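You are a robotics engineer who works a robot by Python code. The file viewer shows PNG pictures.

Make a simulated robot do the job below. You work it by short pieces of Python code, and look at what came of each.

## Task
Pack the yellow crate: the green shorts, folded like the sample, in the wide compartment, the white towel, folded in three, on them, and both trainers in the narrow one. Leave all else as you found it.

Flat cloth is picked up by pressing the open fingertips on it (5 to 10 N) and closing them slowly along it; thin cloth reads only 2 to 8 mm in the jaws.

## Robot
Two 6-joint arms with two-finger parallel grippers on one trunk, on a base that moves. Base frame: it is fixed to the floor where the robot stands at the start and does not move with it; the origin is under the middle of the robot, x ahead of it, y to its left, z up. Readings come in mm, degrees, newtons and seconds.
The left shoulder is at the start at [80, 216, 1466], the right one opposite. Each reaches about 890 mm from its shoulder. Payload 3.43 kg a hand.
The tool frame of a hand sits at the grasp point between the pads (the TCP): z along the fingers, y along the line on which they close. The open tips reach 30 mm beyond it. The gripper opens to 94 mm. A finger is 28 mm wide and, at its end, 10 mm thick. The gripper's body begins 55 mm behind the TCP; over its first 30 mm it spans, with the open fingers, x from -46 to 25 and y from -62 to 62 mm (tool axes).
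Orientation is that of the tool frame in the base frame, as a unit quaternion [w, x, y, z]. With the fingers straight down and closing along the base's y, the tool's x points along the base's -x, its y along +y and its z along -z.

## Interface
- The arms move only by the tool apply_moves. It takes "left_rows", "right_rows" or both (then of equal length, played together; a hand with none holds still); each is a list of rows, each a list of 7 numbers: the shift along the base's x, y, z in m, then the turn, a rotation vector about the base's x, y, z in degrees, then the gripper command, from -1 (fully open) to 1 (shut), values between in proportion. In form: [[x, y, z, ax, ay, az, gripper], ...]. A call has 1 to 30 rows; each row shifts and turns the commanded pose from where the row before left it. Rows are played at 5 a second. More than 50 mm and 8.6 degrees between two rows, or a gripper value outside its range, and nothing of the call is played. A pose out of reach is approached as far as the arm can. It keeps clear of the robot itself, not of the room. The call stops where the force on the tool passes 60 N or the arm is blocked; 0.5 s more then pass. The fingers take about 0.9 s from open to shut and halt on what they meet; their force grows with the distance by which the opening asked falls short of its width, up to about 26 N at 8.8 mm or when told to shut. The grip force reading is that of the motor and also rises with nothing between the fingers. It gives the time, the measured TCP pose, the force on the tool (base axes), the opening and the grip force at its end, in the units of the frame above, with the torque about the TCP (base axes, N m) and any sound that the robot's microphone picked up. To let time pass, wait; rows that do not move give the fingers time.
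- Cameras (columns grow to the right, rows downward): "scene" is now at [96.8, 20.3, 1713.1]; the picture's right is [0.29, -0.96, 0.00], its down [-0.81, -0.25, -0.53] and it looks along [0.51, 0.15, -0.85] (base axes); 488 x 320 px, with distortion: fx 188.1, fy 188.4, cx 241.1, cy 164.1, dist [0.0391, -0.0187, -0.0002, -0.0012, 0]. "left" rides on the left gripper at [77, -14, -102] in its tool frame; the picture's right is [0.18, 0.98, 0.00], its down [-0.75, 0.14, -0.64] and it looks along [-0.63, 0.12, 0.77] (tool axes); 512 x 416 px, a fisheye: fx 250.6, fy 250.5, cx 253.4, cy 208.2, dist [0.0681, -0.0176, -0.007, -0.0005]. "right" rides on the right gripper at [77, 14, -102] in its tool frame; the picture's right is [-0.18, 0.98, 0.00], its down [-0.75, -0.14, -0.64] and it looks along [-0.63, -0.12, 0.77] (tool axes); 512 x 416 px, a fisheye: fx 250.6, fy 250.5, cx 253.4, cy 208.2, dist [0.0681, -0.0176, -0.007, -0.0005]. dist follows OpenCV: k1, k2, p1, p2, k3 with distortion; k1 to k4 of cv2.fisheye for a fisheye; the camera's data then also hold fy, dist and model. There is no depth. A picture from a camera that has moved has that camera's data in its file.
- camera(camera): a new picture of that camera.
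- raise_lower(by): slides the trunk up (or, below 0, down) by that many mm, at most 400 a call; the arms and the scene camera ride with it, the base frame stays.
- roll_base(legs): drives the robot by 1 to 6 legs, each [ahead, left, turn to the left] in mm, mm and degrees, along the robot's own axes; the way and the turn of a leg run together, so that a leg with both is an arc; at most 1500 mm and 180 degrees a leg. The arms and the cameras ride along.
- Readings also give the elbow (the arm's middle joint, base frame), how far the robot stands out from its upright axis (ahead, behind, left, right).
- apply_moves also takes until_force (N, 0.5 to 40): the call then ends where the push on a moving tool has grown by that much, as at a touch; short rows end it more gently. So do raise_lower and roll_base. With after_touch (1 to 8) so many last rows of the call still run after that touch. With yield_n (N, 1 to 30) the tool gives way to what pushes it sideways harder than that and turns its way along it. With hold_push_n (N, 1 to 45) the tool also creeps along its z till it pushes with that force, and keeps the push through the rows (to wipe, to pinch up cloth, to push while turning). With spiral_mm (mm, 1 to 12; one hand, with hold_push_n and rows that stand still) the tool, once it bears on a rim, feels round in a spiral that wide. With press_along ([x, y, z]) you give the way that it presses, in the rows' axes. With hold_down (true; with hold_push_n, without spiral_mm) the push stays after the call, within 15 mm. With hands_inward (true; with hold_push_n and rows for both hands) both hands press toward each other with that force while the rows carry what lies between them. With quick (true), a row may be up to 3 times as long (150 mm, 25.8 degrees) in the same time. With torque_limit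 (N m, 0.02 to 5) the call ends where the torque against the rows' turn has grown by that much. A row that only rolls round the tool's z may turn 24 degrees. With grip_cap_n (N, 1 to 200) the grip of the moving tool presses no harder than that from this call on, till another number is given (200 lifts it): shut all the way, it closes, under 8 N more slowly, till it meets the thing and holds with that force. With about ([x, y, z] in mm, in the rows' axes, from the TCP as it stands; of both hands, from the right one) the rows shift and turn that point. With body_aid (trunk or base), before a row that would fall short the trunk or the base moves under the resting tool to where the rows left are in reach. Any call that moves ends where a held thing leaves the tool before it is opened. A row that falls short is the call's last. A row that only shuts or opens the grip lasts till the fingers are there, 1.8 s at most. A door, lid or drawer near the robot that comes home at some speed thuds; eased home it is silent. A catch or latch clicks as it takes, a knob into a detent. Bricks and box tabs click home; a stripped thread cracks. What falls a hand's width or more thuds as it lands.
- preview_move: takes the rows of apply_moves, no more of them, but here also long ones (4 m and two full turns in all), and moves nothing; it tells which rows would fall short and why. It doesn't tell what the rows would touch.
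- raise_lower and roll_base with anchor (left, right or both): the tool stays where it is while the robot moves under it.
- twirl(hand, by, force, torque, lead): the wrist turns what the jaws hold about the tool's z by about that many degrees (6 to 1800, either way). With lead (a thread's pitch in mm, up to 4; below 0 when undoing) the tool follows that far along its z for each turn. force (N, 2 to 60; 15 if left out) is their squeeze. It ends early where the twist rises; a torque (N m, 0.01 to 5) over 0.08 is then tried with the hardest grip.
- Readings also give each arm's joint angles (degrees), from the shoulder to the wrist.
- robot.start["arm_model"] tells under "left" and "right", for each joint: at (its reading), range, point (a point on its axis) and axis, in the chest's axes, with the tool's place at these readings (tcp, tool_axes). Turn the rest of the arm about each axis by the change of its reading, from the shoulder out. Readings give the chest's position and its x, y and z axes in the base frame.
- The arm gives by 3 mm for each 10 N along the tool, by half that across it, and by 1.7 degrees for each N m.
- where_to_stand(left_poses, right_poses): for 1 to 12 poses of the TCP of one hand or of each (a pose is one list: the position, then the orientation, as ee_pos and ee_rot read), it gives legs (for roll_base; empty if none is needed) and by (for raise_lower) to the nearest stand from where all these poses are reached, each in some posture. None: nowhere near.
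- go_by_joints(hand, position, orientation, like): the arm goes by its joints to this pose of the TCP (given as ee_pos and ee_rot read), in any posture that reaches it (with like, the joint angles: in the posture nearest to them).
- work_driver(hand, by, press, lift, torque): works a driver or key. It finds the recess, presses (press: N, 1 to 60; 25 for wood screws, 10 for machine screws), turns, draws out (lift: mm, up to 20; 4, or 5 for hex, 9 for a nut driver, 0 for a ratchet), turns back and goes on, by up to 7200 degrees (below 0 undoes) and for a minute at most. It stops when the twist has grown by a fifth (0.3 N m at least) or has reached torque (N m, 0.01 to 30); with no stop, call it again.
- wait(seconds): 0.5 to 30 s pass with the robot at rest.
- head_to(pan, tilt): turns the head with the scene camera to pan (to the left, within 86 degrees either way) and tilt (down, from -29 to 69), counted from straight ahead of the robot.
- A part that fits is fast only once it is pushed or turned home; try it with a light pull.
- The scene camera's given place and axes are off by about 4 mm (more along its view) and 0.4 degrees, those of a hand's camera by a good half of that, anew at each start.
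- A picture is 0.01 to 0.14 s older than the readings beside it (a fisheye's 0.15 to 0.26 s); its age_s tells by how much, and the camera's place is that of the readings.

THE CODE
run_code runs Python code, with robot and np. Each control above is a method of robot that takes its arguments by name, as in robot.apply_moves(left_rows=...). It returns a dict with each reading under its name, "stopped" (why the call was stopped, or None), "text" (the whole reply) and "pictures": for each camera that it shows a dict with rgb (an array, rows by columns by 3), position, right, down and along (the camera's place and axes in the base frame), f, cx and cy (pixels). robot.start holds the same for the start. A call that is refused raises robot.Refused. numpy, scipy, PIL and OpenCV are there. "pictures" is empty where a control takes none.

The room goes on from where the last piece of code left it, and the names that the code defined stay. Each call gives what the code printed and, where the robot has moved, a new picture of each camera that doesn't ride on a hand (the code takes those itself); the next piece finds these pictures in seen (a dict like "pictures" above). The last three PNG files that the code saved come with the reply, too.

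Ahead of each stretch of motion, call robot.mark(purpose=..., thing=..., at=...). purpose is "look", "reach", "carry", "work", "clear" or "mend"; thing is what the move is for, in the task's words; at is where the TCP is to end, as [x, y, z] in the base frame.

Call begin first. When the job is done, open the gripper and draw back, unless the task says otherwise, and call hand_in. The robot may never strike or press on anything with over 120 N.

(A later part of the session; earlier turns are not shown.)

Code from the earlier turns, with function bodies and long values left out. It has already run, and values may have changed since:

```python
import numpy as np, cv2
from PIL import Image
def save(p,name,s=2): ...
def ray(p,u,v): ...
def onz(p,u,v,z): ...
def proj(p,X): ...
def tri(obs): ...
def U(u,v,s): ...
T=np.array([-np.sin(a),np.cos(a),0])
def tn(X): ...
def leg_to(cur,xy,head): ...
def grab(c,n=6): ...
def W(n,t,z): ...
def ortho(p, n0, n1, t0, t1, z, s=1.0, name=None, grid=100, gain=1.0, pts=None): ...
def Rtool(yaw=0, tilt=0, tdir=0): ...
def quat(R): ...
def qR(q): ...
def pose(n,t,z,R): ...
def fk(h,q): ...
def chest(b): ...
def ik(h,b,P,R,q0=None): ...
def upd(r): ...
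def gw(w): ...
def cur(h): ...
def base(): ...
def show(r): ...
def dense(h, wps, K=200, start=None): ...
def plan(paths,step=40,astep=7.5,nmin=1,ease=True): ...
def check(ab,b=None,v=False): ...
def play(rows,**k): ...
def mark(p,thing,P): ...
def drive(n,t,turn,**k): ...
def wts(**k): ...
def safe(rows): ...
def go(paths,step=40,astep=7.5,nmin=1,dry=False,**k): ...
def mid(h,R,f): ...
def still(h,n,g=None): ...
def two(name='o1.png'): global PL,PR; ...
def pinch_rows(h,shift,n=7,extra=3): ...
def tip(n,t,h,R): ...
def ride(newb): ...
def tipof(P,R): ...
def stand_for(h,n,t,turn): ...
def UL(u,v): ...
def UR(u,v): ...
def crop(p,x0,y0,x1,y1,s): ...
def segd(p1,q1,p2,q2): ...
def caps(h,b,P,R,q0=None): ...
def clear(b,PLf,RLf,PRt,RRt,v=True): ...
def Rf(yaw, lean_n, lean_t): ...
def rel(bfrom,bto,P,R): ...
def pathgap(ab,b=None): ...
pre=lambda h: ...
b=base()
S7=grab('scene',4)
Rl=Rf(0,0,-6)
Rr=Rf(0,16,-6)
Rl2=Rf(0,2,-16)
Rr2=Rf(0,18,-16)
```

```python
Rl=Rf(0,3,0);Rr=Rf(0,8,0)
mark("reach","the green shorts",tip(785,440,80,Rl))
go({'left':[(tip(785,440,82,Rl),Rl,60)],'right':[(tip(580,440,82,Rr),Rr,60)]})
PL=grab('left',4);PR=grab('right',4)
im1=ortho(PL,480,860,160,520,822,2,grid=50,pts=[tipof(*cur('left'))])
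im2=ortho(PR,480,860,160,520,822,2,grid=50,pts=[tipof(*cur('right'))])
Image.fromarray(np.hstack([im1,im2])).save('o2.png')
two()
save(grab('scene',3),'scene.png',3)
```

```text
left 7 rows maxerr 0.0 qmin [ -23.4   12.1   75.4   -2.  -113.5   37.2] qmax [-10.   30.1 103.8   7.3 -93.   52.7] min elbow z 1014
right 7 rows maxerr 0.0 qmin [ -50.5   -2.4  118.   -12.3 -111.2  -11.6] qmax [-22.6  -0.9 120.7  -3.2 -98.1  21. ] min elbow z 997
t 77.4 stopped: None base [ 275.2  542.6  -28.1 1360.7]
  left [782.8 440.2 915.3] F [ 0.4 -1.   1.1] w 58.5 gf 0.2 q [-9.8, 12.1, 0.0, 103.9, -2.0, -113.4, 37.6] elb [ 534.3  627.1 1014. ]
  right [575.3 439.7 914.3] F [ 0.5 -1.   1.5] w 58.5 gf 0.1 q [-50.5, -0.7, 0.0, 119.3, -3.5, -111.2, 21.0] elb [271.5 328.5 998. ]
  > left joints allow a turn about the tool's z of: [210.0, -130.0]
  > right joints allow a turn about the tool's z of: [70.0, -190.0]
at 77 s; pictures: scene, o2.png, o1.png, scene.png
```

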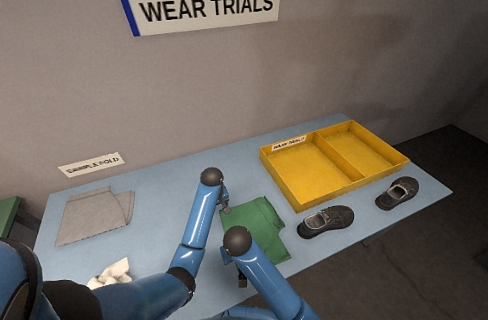

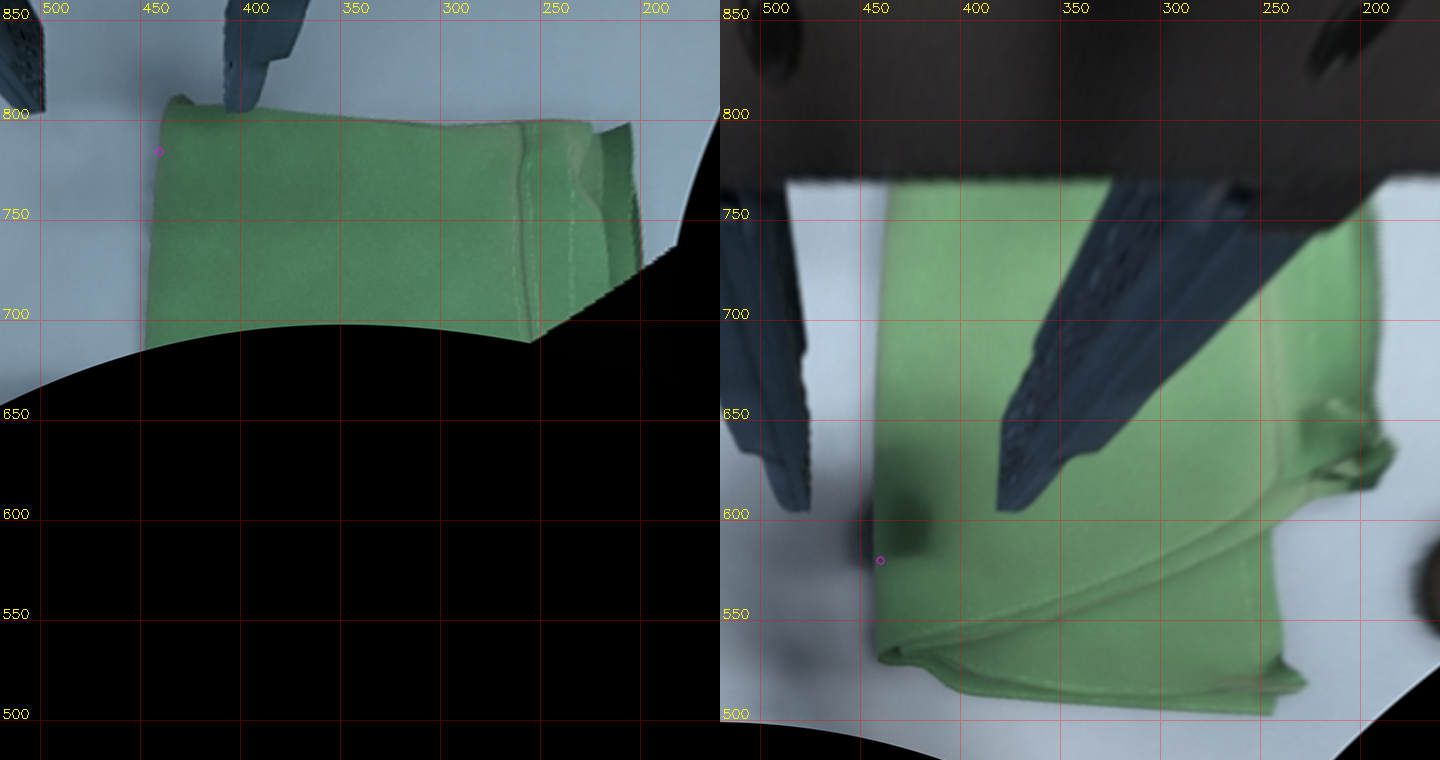

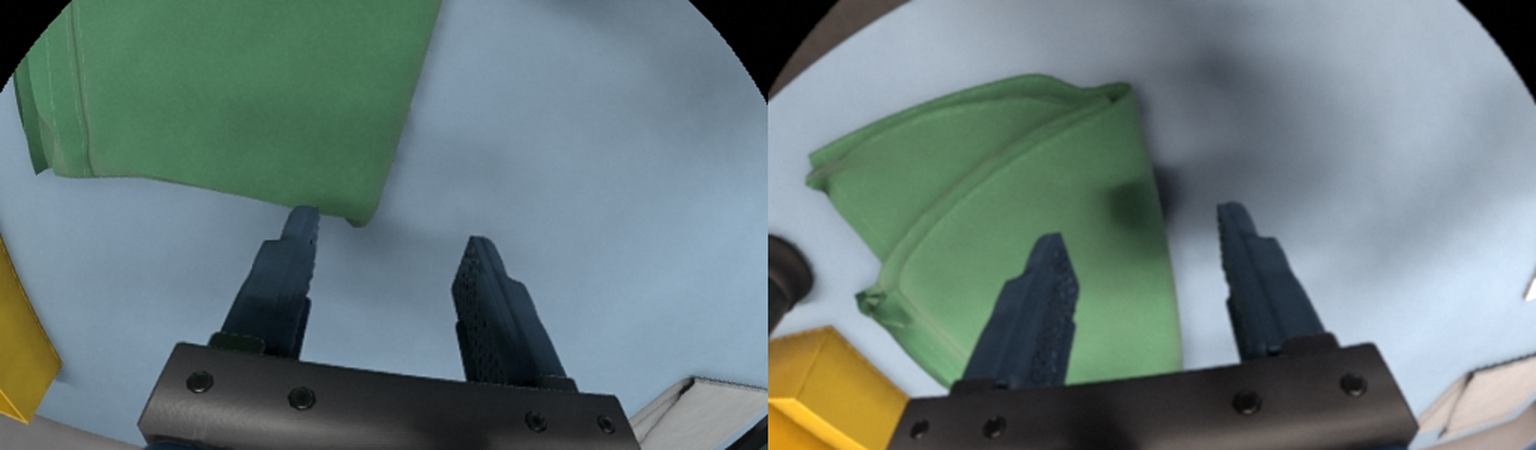

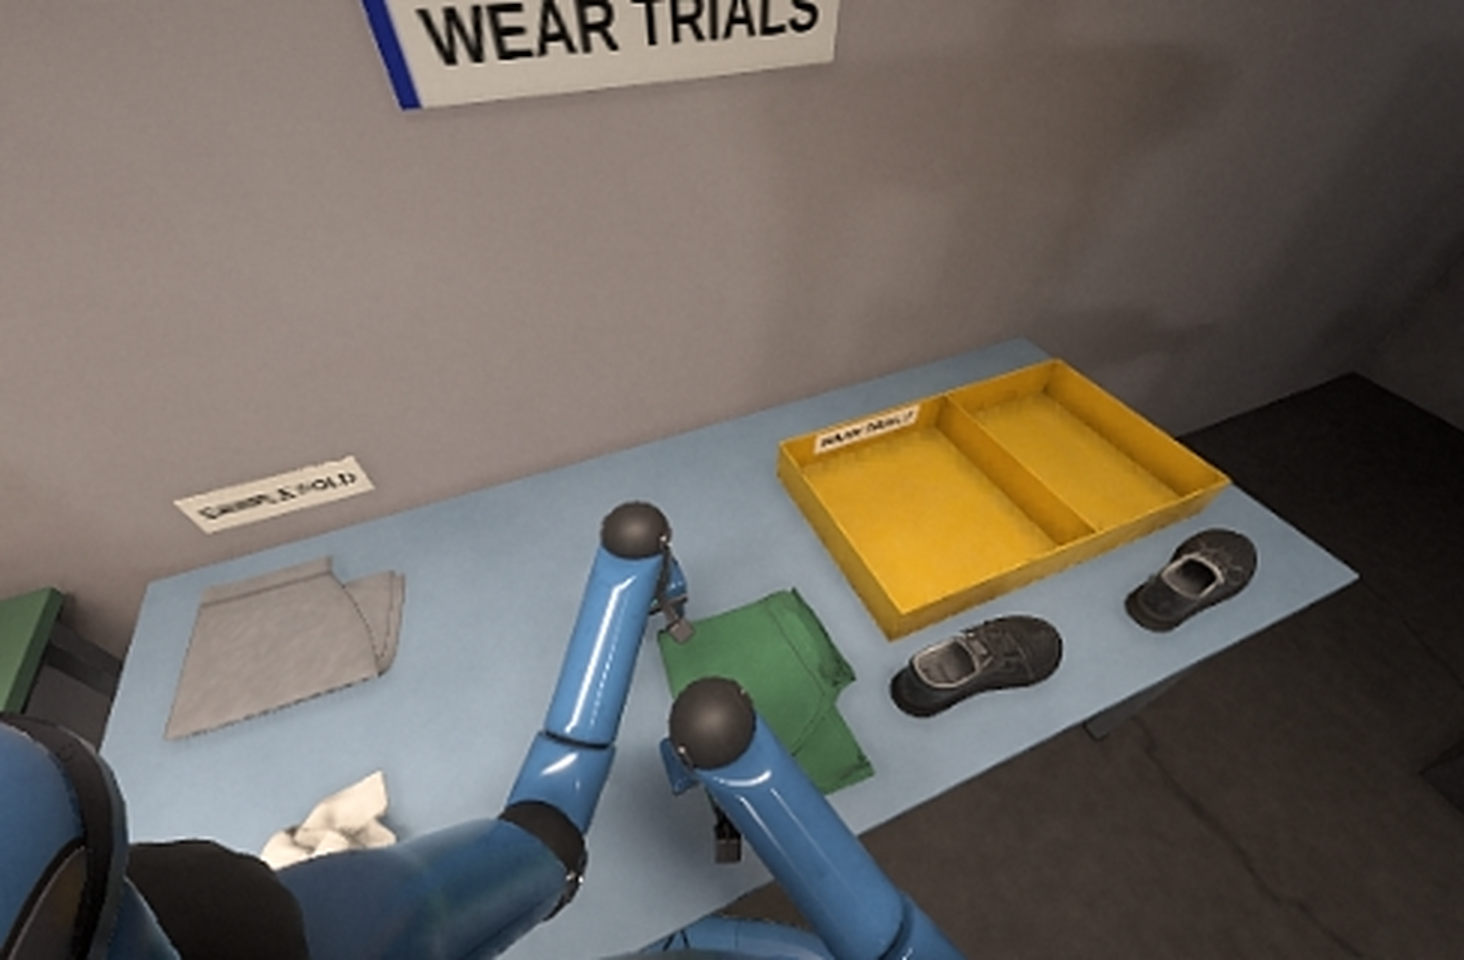

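```python
S8=grab('scene',8)
for n,(u,v) in dict(nl=(901,611),fl=(780,442),div_n=(1094,535),div_f=(947,394),nr=(1230,481),fr=(1057,359)).items(): print(n,tn(onz(S8,*U(u,v,3),893)))
b0=base()
def rr_(b,nl,nr,t,h,ll,lr,lt=0,yaw=0):
    Rl=Rf(yaw,ll,lt);Rr=Rf(yaw,lr,lt); return clear(b,tip(nl,t,h,Rl),Rl,tip(nr,t,h,Rr),Rr)
print('lift')
for dz,nl,t,h,ll,lr in ((0,790,350,120,15,20),(0,880,300,200,25,28),(0,900,300,220,30,30),(120,900,300,340,30,30),(120,920,280,340,25,25)):
    print(dz,nl,t,h); rr_((*b0[:3],b0[3]+dz),nl,nl-213,t,h,ll,lr)
print('lay')
for b in ((310,110,-28),(310,60,-28),(310,120,-38)):
  for z in (1480,1400,1340):
    print(b,z)
    rr_((*b,z),978,765,-215,260,25,30); rr_((*b,z),978,765,-120,130,15,22); rr_((*b,z),978,765,-15,15,10,18)
```

```text
nl [664.4  94.2 893. ]
fl [1056.4   92.7  893. ]
div_n [ 660.7 -272.1  893. ]
div_f [1050.4 -286.9  893. ]
nr [ 658.3 -581.4  893. ]
fr [1055.1 -581.2  893. ]
lift
0 790 350 120
   gap [57.  1.  3.] L [ -23.   18.  100.  -12. -109.   46.] 0 [ 542.  579. 1029.] R [ -36.  -10.  134.   -3. -104.    7.] 0 [215. 311. 998.]
0 880 300 200
   gap [32.  1.  3.] L [ -22.   33.   89.  -20. -105.   42.] 0 [ 595.  520. 1078.] R [ -25.    5.  132.    1. -109.   -2.] 0 [ 313.  312. 1003.]
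0 900 300 220
   gap [18.  1.  3.] L [ -22.   34.   90.  -23. -102.   40.] 0 [ 598.  517. 1081.] R [ -25.    9.  131.    1. -110.   -2.] 0 [ 336.  311. 1008.]
120 900 300 340
   gap [18.  1.  3.] L [ -22.   34.   90.  -23. -102.   40.] 0 [ 598.  517. 1201.] R [ -25.    9.  131.    1. -110.   -2.] 0 [ 336.  311. 1128.]
120 920 280 340
   gap [28.  1.  3.] L [ -20.   41.   79.  -19. -102.   41.] 0 [ 624.  499. 1230.] R [ -23.   15.  124.    3. -114.   -4.] 0 [ 373.  303. 1140.]
lay
(310, 110, -28) 1480
   gap [73.  4.  3.] L [-22.  50.  47. -19. -81.  51.] 0 [ 674.   31. 1276.] R [-13.   9. 113.   7. -93. -12.] 0 [ 369. -141. 1128.]
   gap [77.  4.  3.] L [-13.  42.  41. -10. -72.  44.] 0 [ 684.   85. 1235.] R [-28.   7.  95.   0. -79.  -0.] 0 [ 358. -118. 1125.]
   gap [81.  4.  3.] L [ -3.  45.  12.  -7. -49.  35.] 1 [ 723.  115. 1251.] R [-42.  13.  66.  -5. -62.  16.] 0 [ 396.  -89. 1136.]
(310, 110, -28) 1400
   gap [56.  1.  3.] L [-22.  52.  57. -19. -92.  47.] 0 [ 679.   25. 1207.] R [ -13.   16.  120.    8. -107.  -11.] 0 [ 410. -152. 1062.]
   gap [72.  1.  2.] L [-13.  40.  59. -10. -88.  41.] 0 [ 677.   91. 1146.] R [-28.   9. 106.   0. -93.  -0.] 0 [ 374. -118. 1048.]
   gap [52.  1.  1.] L [ -3.  31.  55.  -5. -77.  32.] 0 [ 669.  149. 1110.] R [-42.  11.  84.  -4. -77.  14.] 0 [ 382.  -92. 1052.]
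(310, 110, -28) 1340
   gap [44.  1.  3.] L [-22.  56.  61. -19. -99.  44.] 0 [ 687.   16. 1167.] R [ -13.   22.  124.    8. -115.   -9.] 6 [ 443. -161. 1018.]
   gap [56.  1.  3.] L [-13.  41.  67. -10. -97.  39.] 0 [ 682.   86. 1093.] R [ -28.   13.  113.    0. -104.   -0.] 0 [ 397. -118.  996.]
   gap [44.  1.  1.] L [ -3.  30.  67.  -5. -89.  31.] 0 [ 664.  151. 1045.] R [-42.  12.  94.  -4. -88.  13.] 0 [386. -91. 993.]
(310, 60, -28) 1480
   gap [59.  1.  3.] L [-19.  41.  63. -18. -87.  45.] 0 [ 663.   17. 1232.] R [-21.   8. 115.   4. -93.  -6.] 0 [ 363. -179. 1126.]
   gap [65.  1.  1.] L [ -9.  33.  56.  -9. -78.  38.] 0 [ 665.   73. 1198.] R [-35.   7.  94.  -3. -79.   7.] 0 [ 361. -158. 1125.]
   gap [68.  1.  1.] L [  1.  32.  38.  -5. -61.  29.] 0 [ 682.  113. 1193.] R [-48.  16.  62.  -7. -61.  23.] 0 [ 408. -120. 1143.]
(310, 60, -28) 1400
   gap [38.  1.  3.] L [-19.  45.  71. -18. -98.  42.] 0 [ 674.    6. 1170.] R [ -21.   15.  122.    4. -107.   -5.] 0 [ 406. -184. 1059.]
   gap [56.  1.  2.] L [ -9.  34.  70.  -9. -92.  36.] 0 [ 665.   73. 1119.] R [-35.  10. 105.  -3. -93.   6.] 0 [ 376. -156. 1049.]
   gap [31.  1.  1.] L [  1.  26.  63.  -5. -80.  27.] 0 [ 654.  127. 1091.] R [-48.  14.  80.  -6. -77.  21.] 0 [ 393. -126. 1057.]
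(310, 60, -28) 1340
   gap [26.  1.  3.] L [ -19.   49.   74.  -19. -105.   39.] 0 [ 685.   -6. 1132.] R [ -21.   21.  126.    4. -115.   -4.] 7 [ 440. -189. 1014.]
   gap [36.  1.  3.] L [  -9.   36.   78.   -9. -101.   35.] 0 [ 674.   66. 1068.] R [ -35.   14.  112.   -3. -104.    6.] 0 [ 399. -153.  996.]
   gap [26.  1.  2.] L [  1.  26.  75.  -4. -91.  26.] 0 [ 652.  128. 1030.] R [-48.  14.  90.  -6. -88.  20.] 0 [ 395. -125.  998.]
(310, 120, -38) 1480
   gap [66.  1.  3.] L [-13.  42.  61. -19. -87.  49.] 0 [ 678.   31. 1238.] R [-22.  15. 105.   8. -91. -14.] 0 [ 365. -135. 1140.]
   gap [77.  4.  3.] L [ -3.  33.  57. -10. -79.  42.] 0 [ 678.   89. 1198.] R [-35.  13.  86.   1. -77.  -3.] 0 [ 358. -105. 1136.]
   gap [73.  1.  1.] L [  7.  30.  42.  -6. -63.  33.] 0 [ 688.  133. 1184.] R [-49.  20.  56.  -4. -59.  12.] 0 [ 398.  -70. 1153.]
(310, 120, -38) 1400
   gap [47.  1.  3.] L [-13.  46.  69. -19. -98.  45.] 0 [ 687.   20. 1174.] R [ -22.   21.  112.    8. -104.  -12.] 0 [ 400. -145. 1076.]
   gap [66.  1.  3.] L [ -3.  33.  71. -10. -93.  40.] 0 [ 679.   89. 1118.] R [-35.  15.  98.   1. -91.  -3.] 0 [ 371. -105. 1060.]
   gap [45.  1.  1.] L [  7.  25.  66.  -5. -82.  31.] 0 [ 664.  147. 1086.] R [-49.  17.  76.  -3. -75.  11.] 0 [ 379.  -73. 1064.]
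(310, 120, -38) 1340
   gap [35.  1.  3.] L [ -13.   50.   73.  -20. -105.   42.] 0 [ 697.    7. 1136.] R [ -22.   28.  115.    9. -113.  -10.] 0 [ 434. -154. 1037.]
   gap [45.  1.  3.] L [  -3.   36.   78.  -10. -102.   38.] 0 [ 687.   82. 1067.] R [ -35.   19.  104.    1. -101.   -2.] 0 [ 391. -106. 1009.]
   gap [40.  1.  2.] L [  7.  24.  77.  -5. -92.  30.] 0 [ 663.  148. 1025.] R [-49.  17.  86.  -3. -86.  10.] 0 [ 380.  -73. 1005.]
at 77 s; pictures: none, as the robot has not moved
```

```python
for ll,lr in ((30,35),(35,38)):
    rr_(b0,943,730,217,280,ll,lr); rr_((310,110,-28,1420),978,765,-215,340,ll,lr)
Rl=Rf(0,2,-9);Rr=Rf(0,6,-9)
mark("reach","the green shorts",tip(778,421,8,Rl))
go({'left':[(tip(779,426,45,Rl),Rl,58),(tip(778,422,13,Rl),Rl,58)],'right':[(tip(568,424,45,Rr),Rr,58),(tip(566,420,13,Rr),Rr,58)]},step=25)
r=play({'left_rows':still('left',8),'right_rows':still('right',8)},hold_push_n=8,press_along=[0,0,-1])
two()
```

```text
gap [36.  1.  3.] L [-24.  53.  65. -23. -97.  44.] 0 [ 640.  451. 1172.] R [ -13.   20.  126.   10. -112.   -9.] 0 [ 395.  273. 1032.]
   gap [36.  1.  3.] L [-24.  53.  65. -23. -97.  44.] 0 [ 675.   19. 1232.] R [ -13.   20.  127.   10. -112.   -9.] 0 [ 431. -160. 1092.]
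   gap [27.  1.  3.] L [-25.  50.  68. -27. -95.  45.] 0 [ 629.  454. 1157.] R [ -12.   18.  128.   10. -108.   -9.] 0 [ 384.  275. 1027.]
   gap [27.  1.  3.] L [-25.  50.  68. -27. -95.  45.] 0 [ 664.   22. 1217.] R [ -12.   18.  128.   10. -109.   -9.] 0 [ 419. -158. 1086.]
left 4 rows maxerr 0.0 qmin [  -9.3    7.4   96.8    0.8 -110.1   37.5] qmax [ -7.8  10.6 103.6   6.1 -97.2  38.1] min elbow z 1006
right 4 rows maxerr 0.0 qmin [ -53.8   -3.7  109.3  -11.1 -110.7   21.2] qmax [ -51.7   -1.6  118.    -6.2 -103.8   22.2] min elbow z 997
t 78.6 stopped: None base [ 275.2  542.6  -28.1 1360.7]
  left [777.2 426.3 845.7] F [-0.1  1.4  1.3] w 58.5 gf 0.1 q [-8.1, 7.7, 0.0, 96.4, 5.9, -97.2, 37.6] elb [ 514.4  645.6 1007. ]
  right [563.2 424.5 845.7] F [0.8 1.4 1.8] w 58.5 gf 0.0 q [-53.0, -3.4, 0.0, 109.1, -10.6, -103.8, 21.3] elb [255.4 322.6 997. ]
  > left joints allow a turn about the tool's z of: [210.0, -130.0]
  > right joints allow a turn about the tool's z of: [150.0, -190.0]
t 80.5 stopped: None base [ 275.2  542.6  -28.1 1360.8]
  left [777.3 426.4 836.2] F [ 1.6 -0.1  5.5] w 58.5 gf 0.1 q [-8.1, 7.6, 0.0, 94.8, 5.9, -95.4, 37.3] elb [ 513.8  646.4 1007. ]
  right [563.  425.  836.7] F [ 0.3 -0.4  4.3] w 58.5 gf 0.0 q [-53.1, -3.6, 0.0, 107.6, -10.5, -102.2, 21.7] elb [254.7 321.9 997. ]
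  > left_mean force: [0.25, 1.0, 2.39]
  > right_mean force: [-0.29, 1.24, 1.88]
  > left joints allow a turn about the tool's z of: [210.0, -130.0]
  > right joints allow a turn about the tool's z of: [150.0, -190.0]
at 81 s; pictures: scene, o1.png
```

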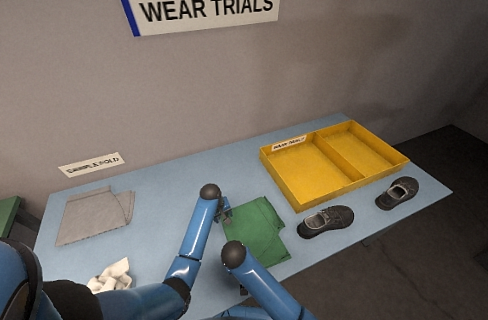

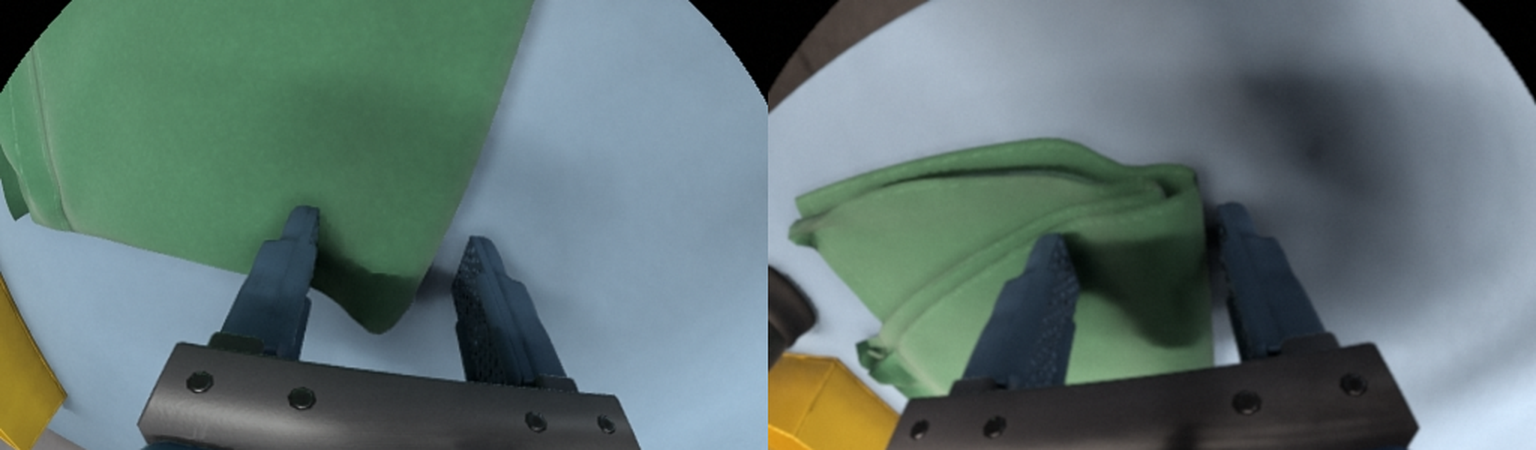

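```python
mark("carry","the green shorts",tip(778,400,0,Rl))
r=play({h+'_rows':still(h,2)+pinch_rows(h,-T*18,9,4) for h in ('left','right')},hold_push_n=7,press_along=[0,0,-1])
two('o2.png')
Rl=Rf(0,14,-5);Rr=Rf(0,20,-5)
mark("carry","the green shorts",tip(778,370,115,Rl))
go({'left':[(tip(778,395,50,mid('left',Rl,.4)),mid('left',Rl,.4)),(tip(778,365,115,Rl),Rl)],'right':[(tip(566,393,50,mid('right',Rr,.4)),mid('right',Rr,.4)),(tip(566,363,115,Rr),Rr)]},step=25)
two()
```

```text
t 83.7 stopped: None base [ 275.2  542.6  -28.1 1360.7]
  left [776.1 409.7 838.6] F [-1.6  1.8  6.6] w 9.9 gf 25.8 q [-9.9, 9.0, 0.0, 93.3, 6.0, -94.9, 38.9] elb [ 518.9  638.9 1009. ]
  right [563.5 408.4 837.2] F [2.3 3.6 6.7] w 13.8 gf 25.2 q [-50.4, -4.6, 0.0, 108.7, -10.6, -101.7, 18.9] elb [249.5 318.8 997. ]
  > left_mean force: [-2.29, 0.23, 6.88]
  > right_mean force: [-1.21, 4.14, 6.83]
  > left joints allow a turn about the tool's z of: [210.0, -130.0]
  > right joints allow a turn about the tool's z of: [150.0, -190.0]
left 6 rows maxerr 0.0 qmin [ -20.5    8.6   96.1   -7.5 -107.1   39.8] qmax [-10.9  13.6 106.6   4.7 -96.6  46.1] min elbow z 1008
right 6 rows maxerr 0.0 qmin [ -50.6  -11.6  112.3  -11.2 -104.1   10.6] qmax [ -43.7   -5.8  134.1  -10.1 -102.3   18.8] min elbow z 997
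t 85.9 stopped: None base [ 275.2  542.6  -28.1 1360.7]
  left [771.2 366.1 944.5] F [-2.2 -0.3 -0.8] w 9.3 gf 24.0 q [-20.3, 14.1, 0.0, 105.5, -7.4, -107.0, 46.1] elb [ 527.5  602.8 1018. ]
  right [555.5 363.3 942.9] F [2.8 0.6 0.3] w 9.3 gf 25.6 q [-43.0, -11.6, 0.0, 133.6, -9.9, -103.6, 10.2] elb [206.  306.4 998. ]
  > left joints allow a turn about the tool's z of: [210.0, -120.0]
  > right joints allow a turn about the tool's z of: [160.0, -180.0]
at 86 s; pictures: scene, o2.png, o1.png
```

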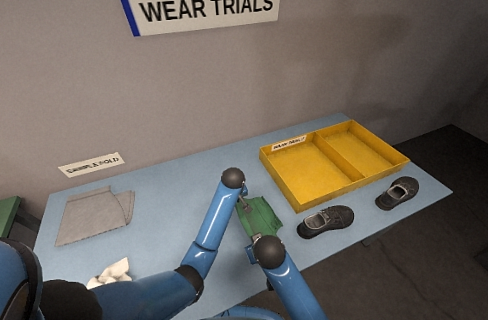

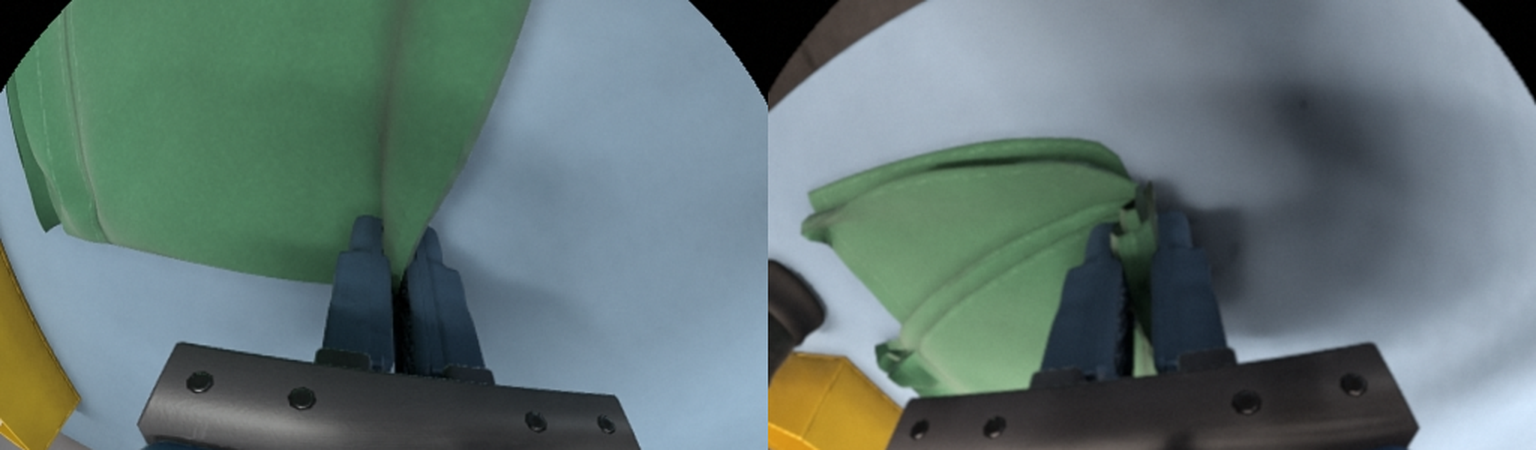

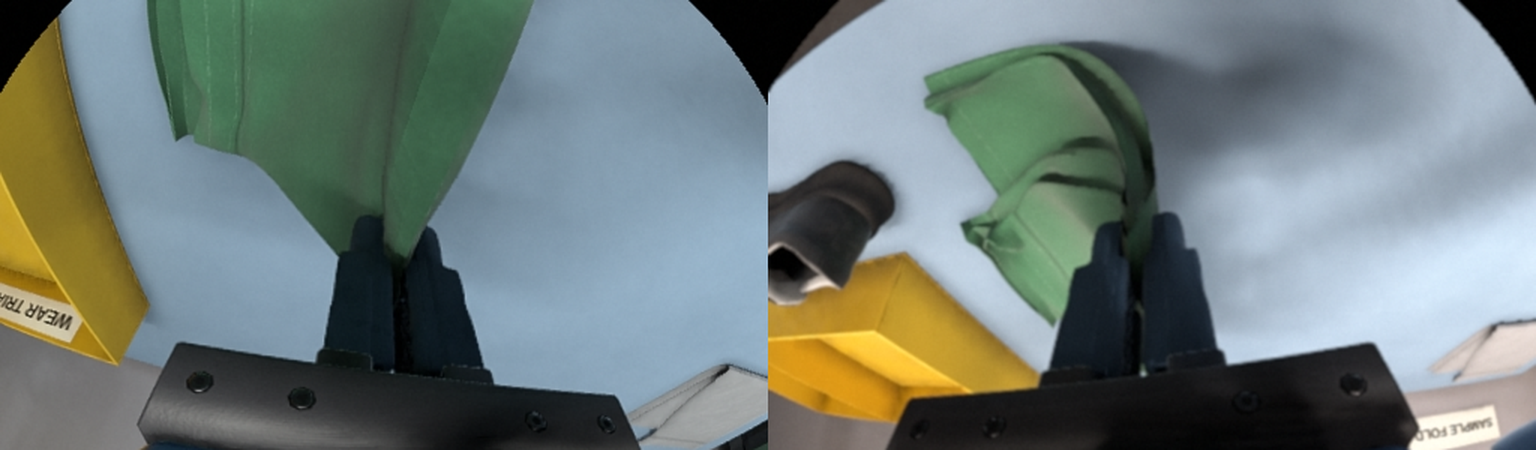

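```python
mark("carry","the green shorts",tip(978,-205,335,Rf(0,30,0)))
show(robot.raise_lower(by=60))
Rl=Rf(0,30,0);Rr=Rf(0,35,0)
Rlm=Rf(0,28,0);Rrm=Rf(0,34,0)
go({'left':[(tip(815,315,262,Rlm),Rlm),(tip(945,225,335,Rl),Rl)],'right':[(tip(602,313,262,Rrm),Rrm),(tip(732,223,335,Rr),Rr)]},step=32)
b=base(); drive(305,b[1]-425,b[2])
two()
save(grab('scene',3),'scene.png',3)
```

```text
t 87.2 stopped: None base [ 275.2  542.6  -28.1 1420.6]
  left [ 771.3  367.  1003.7] F [-2.2 -0.3 -0.6] w 9.3 gf 23.4 q [-20.2, 14.0, 0.0, 105.5, -7.4, -106.9, 46.1] elb [ 527.6  604.2 1078. ]
  right [ 555.3  363.6 1002.1] F [ 3.5 -0.1 -0.5] w 9.3 gf 25.7 q [-43.0, -11.7, 0.0, 133.5, -9.9, -103.5, 10.3] elb [ 206.   306.4 1058. ]
left 10 rows maxerr 0.0 qmin [ -27.8   15.4   66.4  -24.6 -110.2   42.7] qmax [-21.9  51.6 106.4 -10.1 -97.4  46.2] min elbow z 1081
right 10 rows maxerr 0.0 qmin [ -41.2  -12.2  126.1   -9.  -112.5   -8.8] qmax [ -13.5   19.1  145.1    8.9 -102.6    8.7] min elbow z 1057
t 89.8 stopped: None base [ 275.2  542.6  -28.1 1420.6]
  left [ 928.9  224.3 1164.8] F [-5.  -0.8  0.5] w 9.3 gf 23.6 q [-22.9, 52.0, 0.0, 65.9, -23.1, -97.6, 44.0] elb [ 639.2  456.1 1227. ]
  right [ 716.9  223.1 1162.9] F [ 7.7  1.1 -2.1] w 9.0 gf 25.6 q [-13.6, 19.7, 0.0, 125.4, 8.9, -110.9, -8.8] elb [ 393.8  276.7 1092. ]
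  > left joints allow a turn about the tool's z of: [210.0, -120.0]
  > right joints allow a turn about the tool's z of: [180.0, -160.0]
t 93.2 stopped: None base [ 304.8  121.7  -27.9 1420.6]
  left [ 962.8 -190.7 1165.5] F [-5.7 -1.2 -1.7] w 9.3 gf 23.9 q [-22.9, 52.0, 0.0, 66.0, -23.1, -97.6, 43.9] elb [ 671.4   36.7 1227. ]
  right [ 750.9 -194.  1163.1] F [ 8.2  2.9 -2.1] w 9.0 gf 25.8 q [-13.6, 19.7, 0.0, 125.4, 8.9, -110.8, -8.9] elb [ 427.4 -144.2 1092. ]
at 98 s; pictures: scene, o1.png, scene.png
```

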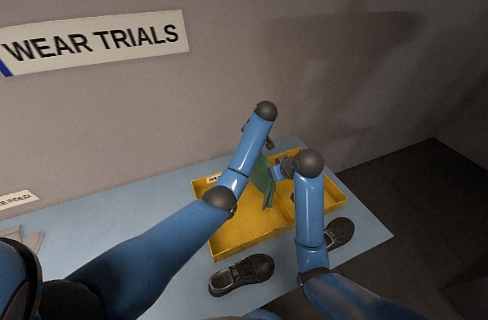

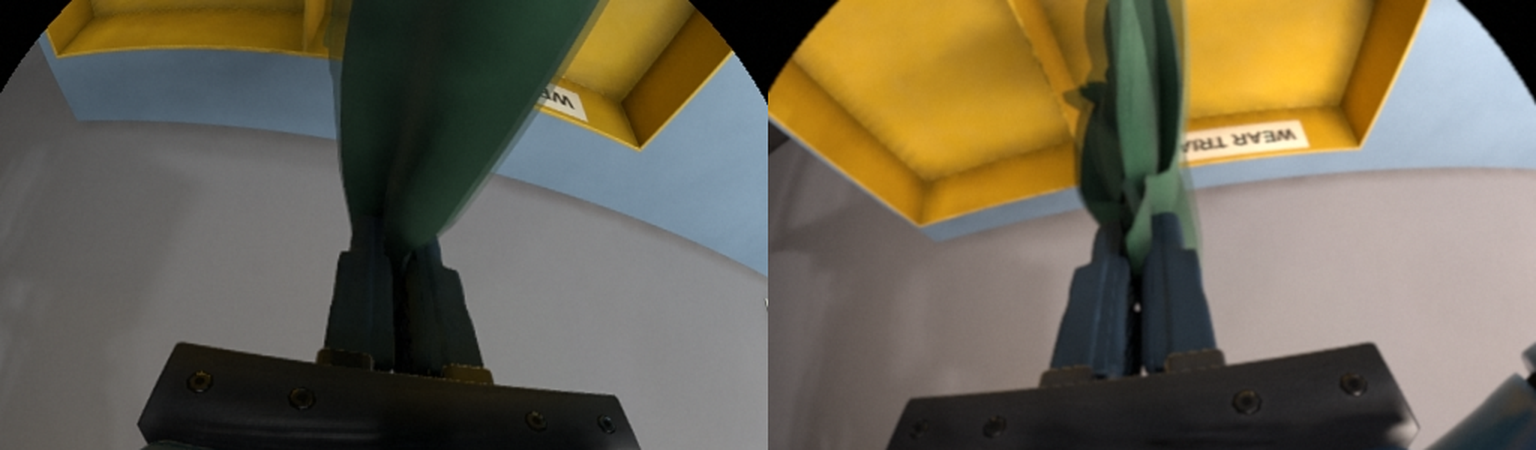

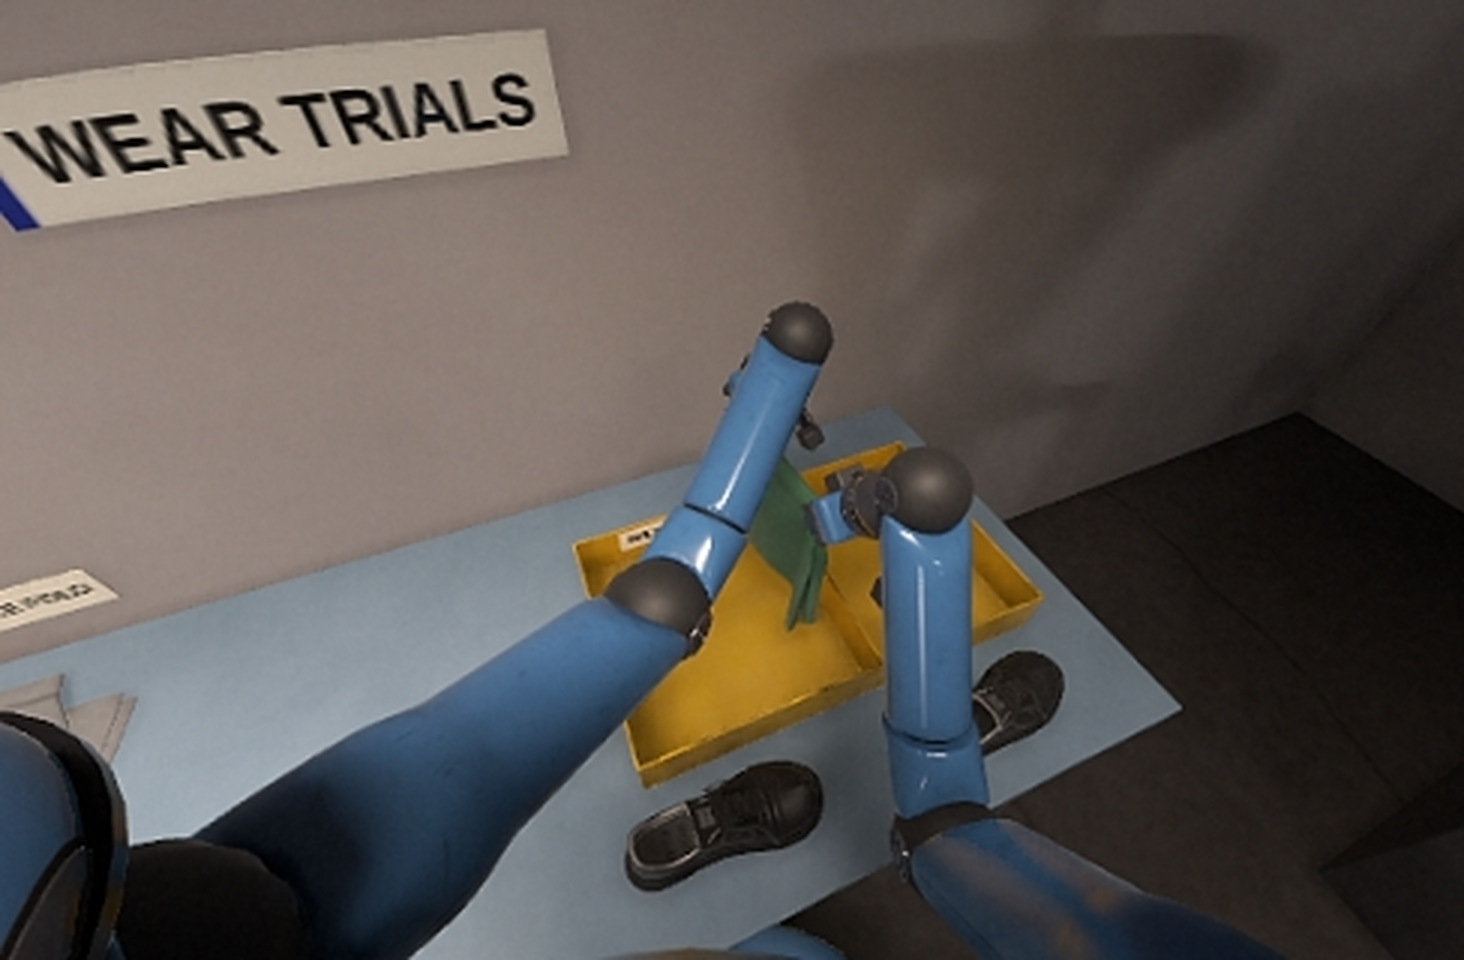

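```python
def both(nl,nr,t,h,ll,lr,lt=0,g=None):
    Rl=Rf(0,ll,lt);Rr=Rf(0,lr,lt); return (tip(nl,t,h,Rl),Rl,g),(tip(nr,t-2,h,Rr),Rr,g)
def pair(lst): return {'left':[x[0] for x in lst],'right':[x[1] for x in lst]}
mark("carry","the green shorts",tip(976,-15,16,Rf(0,8,-12)))
go(pair([both(977,767,-222,265,25,30),both(976,767,-205,215,20,25,-3),both(976,767,-135,150,15,20,-8)]),step=22)
two('o2.png')
go(pair([both(976,767,-62,80,11,16,-12),both(976,767,-15,18,8,13,-12)]),step=22)
two()
```

```text
left 12 rows maxerr 0.0 qmin [-23.4  39.7  45.4 -22.4 -96.   41.8] qmax [-12.9  55.8  62.9  -3.9 -81.8  49.7] min elbow z 1166
right 12 rows maxerr 0.0 qmin [ -27.9   11.4  103.2   -7.5 -109.7  -13.4] qmax [-10.4  19.2 123.9   9.5 -94.4  -3.4] min elbow z 1073
t 101.4 stopped: None base [ 304.8  121.5  -27.9 1420.6]
  left [ 967.9 -133.4  980.8] F [ 1.7 -1.2 -0.1] w 9.3 gf 23.9 q [-13.2, 40.1, 0.0, 58.4, -3.9, -82.1, 42.0] elb [ 673.6  103.2 1167. ]
  right [ 756.4 -134.5  980.6] F [1.5 0.5 1.8] w 9.0 gf 26.1 q [-27.6, 11.3, 0.0, 103.5, -7.5, -94.6, -3.6] elb [ 382.  -106.7 1073.1]
  > left joints allow a turn about the tool's z of: [210.0, -130.0]
  > right joints allow a turn about the tool's z of: [170.0, -160.0]
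left 10 rows maxerr 0.0 qmin [-12.1  30.3  51.9  -3.  -81.9  26.4] qmax [  0.6  38.8  62.1   7.3 -69.8  40.9] min elbow z 1126
right 10 rows maxerr 0.0 qmin [-45.2  11.4  71.9 -15.3 -93.8  -2.2] qmax [-29.2  17.4 102.   -8.5 -80.4  17.3] min elbow z 1073
t 104.1 stopped: None base [ 304.8  121.5  -27.9 1420.8]
  left [971.   -9.4 852.2] F [ 0.1 -1.2  3.1] w 9.3 gf 23.1 q [0.3, 30.1, 0.0, 52.8, 7.1, -70.0, 27.1] elb [ 666.3  176.1 1126. ]
  right [759.9 -10.5 851.9] F [1.5 0.5 5. ] w 9.0 gf 25.7 q [-45.1, 17.0, 0.0, 72.9, -15.2, -80.6, 17.3] elb [ 410.   -64.2 1085. ]
  > left joints allow a turn about the tool's z of: [200.0, -140.0]
  > right joints allow a turn about the tool's z of: [150.0, -190.0]
at 104 s; pictures: scene, o2.png, o1.png
```

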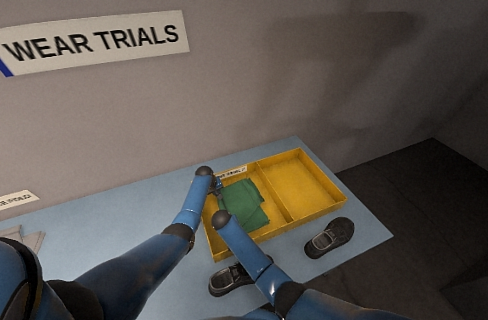

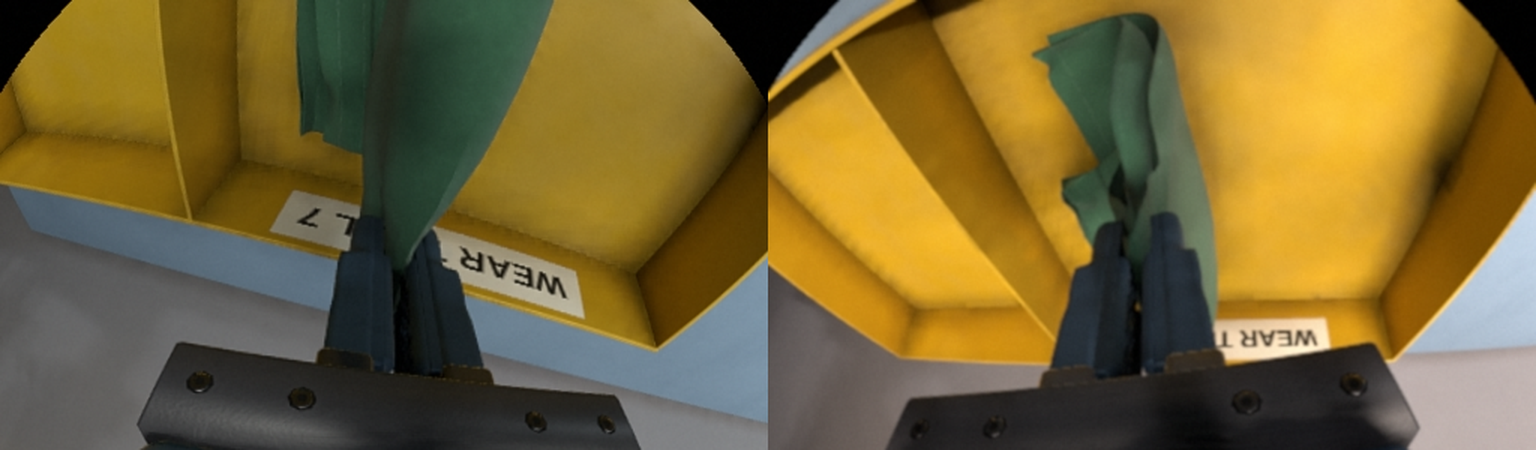

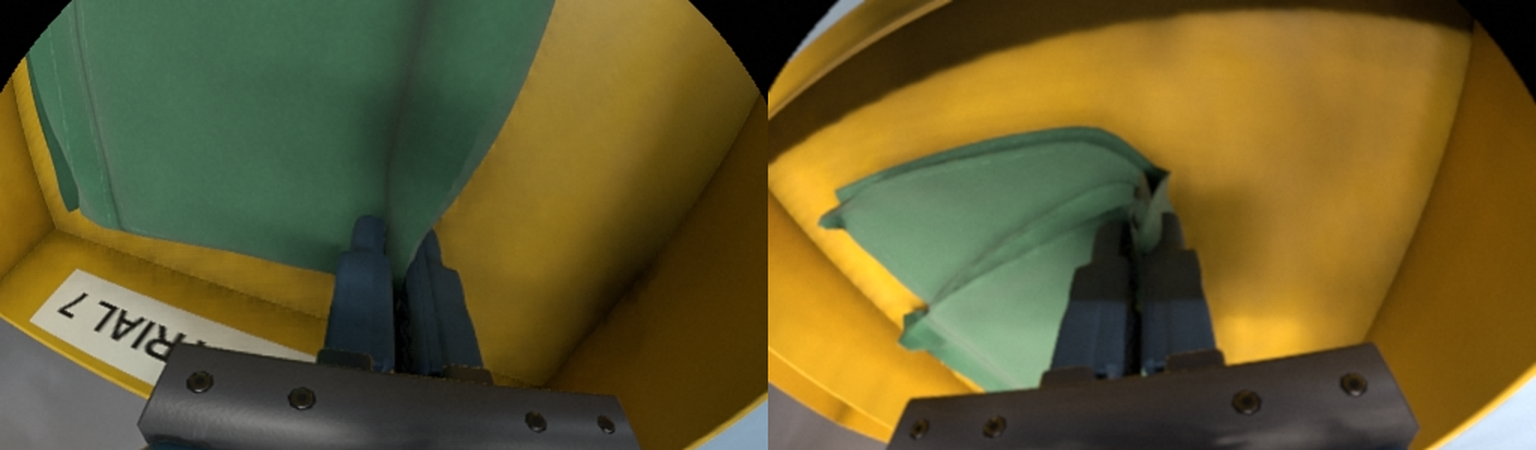

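```python
mark("clear","the green shorts",tip(940,0,150,Rf(0,15,0)))
go(pair([both(976,767,-6,19,8,13,-8,50)]),nmin=4)
go(pair([both(976,767,2,60,10,15,-3,56),both(950,745,5,150,16,20,0,56)]),step=35)
two()
S9=grab('scene',6); save(S9,'scene.png',3)
ortho(PR,640,1070,-300,110,818,1.8,'o2.png',grid=50)
```

```text
left 4 rows maxerr 0.0 qmin [ -0.1  30.2  51.6   3.4 -71.9  27.2] qmax [  0.3  31.1  52.9   6.4 -70.4  27.8] min elbow z 1126
right 4 rows maxerr 0.0 qmin [-45.1  16.9  72.9 -14.5 -80.4  16.6] qmax [-44.4  17.   73.2 -11.3 -79.9  17.2] min elbow z 1085
t 105.3 stopped: None base [ 304.9  121.5  -27.9 1420.6]
  left [972.5  -1.2 849.5] F [ 0.4 -1.6 -0.3] w 49.5 gf 0.0 q [-0.2, 31.5, 0.0, 50.7, 3.2, -71.7, 27.8] elb [ 671.6  171.4 1131. ]
  right [760.7  -4.7 849. ] F [1.  1.7 1.6] w 49.8 gf 0.1 q [-44.2, 17.1, 0.0, 72.8, -11.3, -80.0, 16.4] elb [ 411.3  -65.7 1085. ]
  > left joints allow a turn about the tool's z of: [200.0, -140.0]
  > right joints allow a turn about the tool's z of: [150.0, -180.0]
left 5 rows maxerr 0.0 qmin [ -5.5  23.6  56.3  -8.8 -96.7  28.9] qmax [ -0.7  30.2  86.6   0.8 -76.1  31.3] min elbow z 1104
right 5 rows maxerr 0.0 qmin [-43.9  10.5  77.5  -9.3 -96.   14.2] qmax [-43.2  16.1 104.9  -5.3 -82.1  15.6] min elbow z 1071
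t 106.7 stopped: None base [ 304.8  121.5  -27.9 1420.6]
  left [941.8   5.2 981.6] F [ 0.7 -0.1 -0.5] w 55.5 gf 0.0 q [-5.5, 23.5, 0.0, 86.8, -8.5, -96.6, 31.3] elb [ 625.3  177.8 1103. ]
  right [734.    2.5 981. ] F [0.7 0.4 0.7] w 55.8 gf 0.1 q [-43.5, 10.3, 0.0, 105.1, -5.4, -96.3, 13.9] elb [ 372.7  -79.1 1071. ]
  > left joints allow a turn about the tool's z of: [200.0, -140.0]
  > right joints allow a turn about the tool's z of: [50.0, -180.0]
at 107 s; pictures: scene, o1.png, scene.png, o2.png
```

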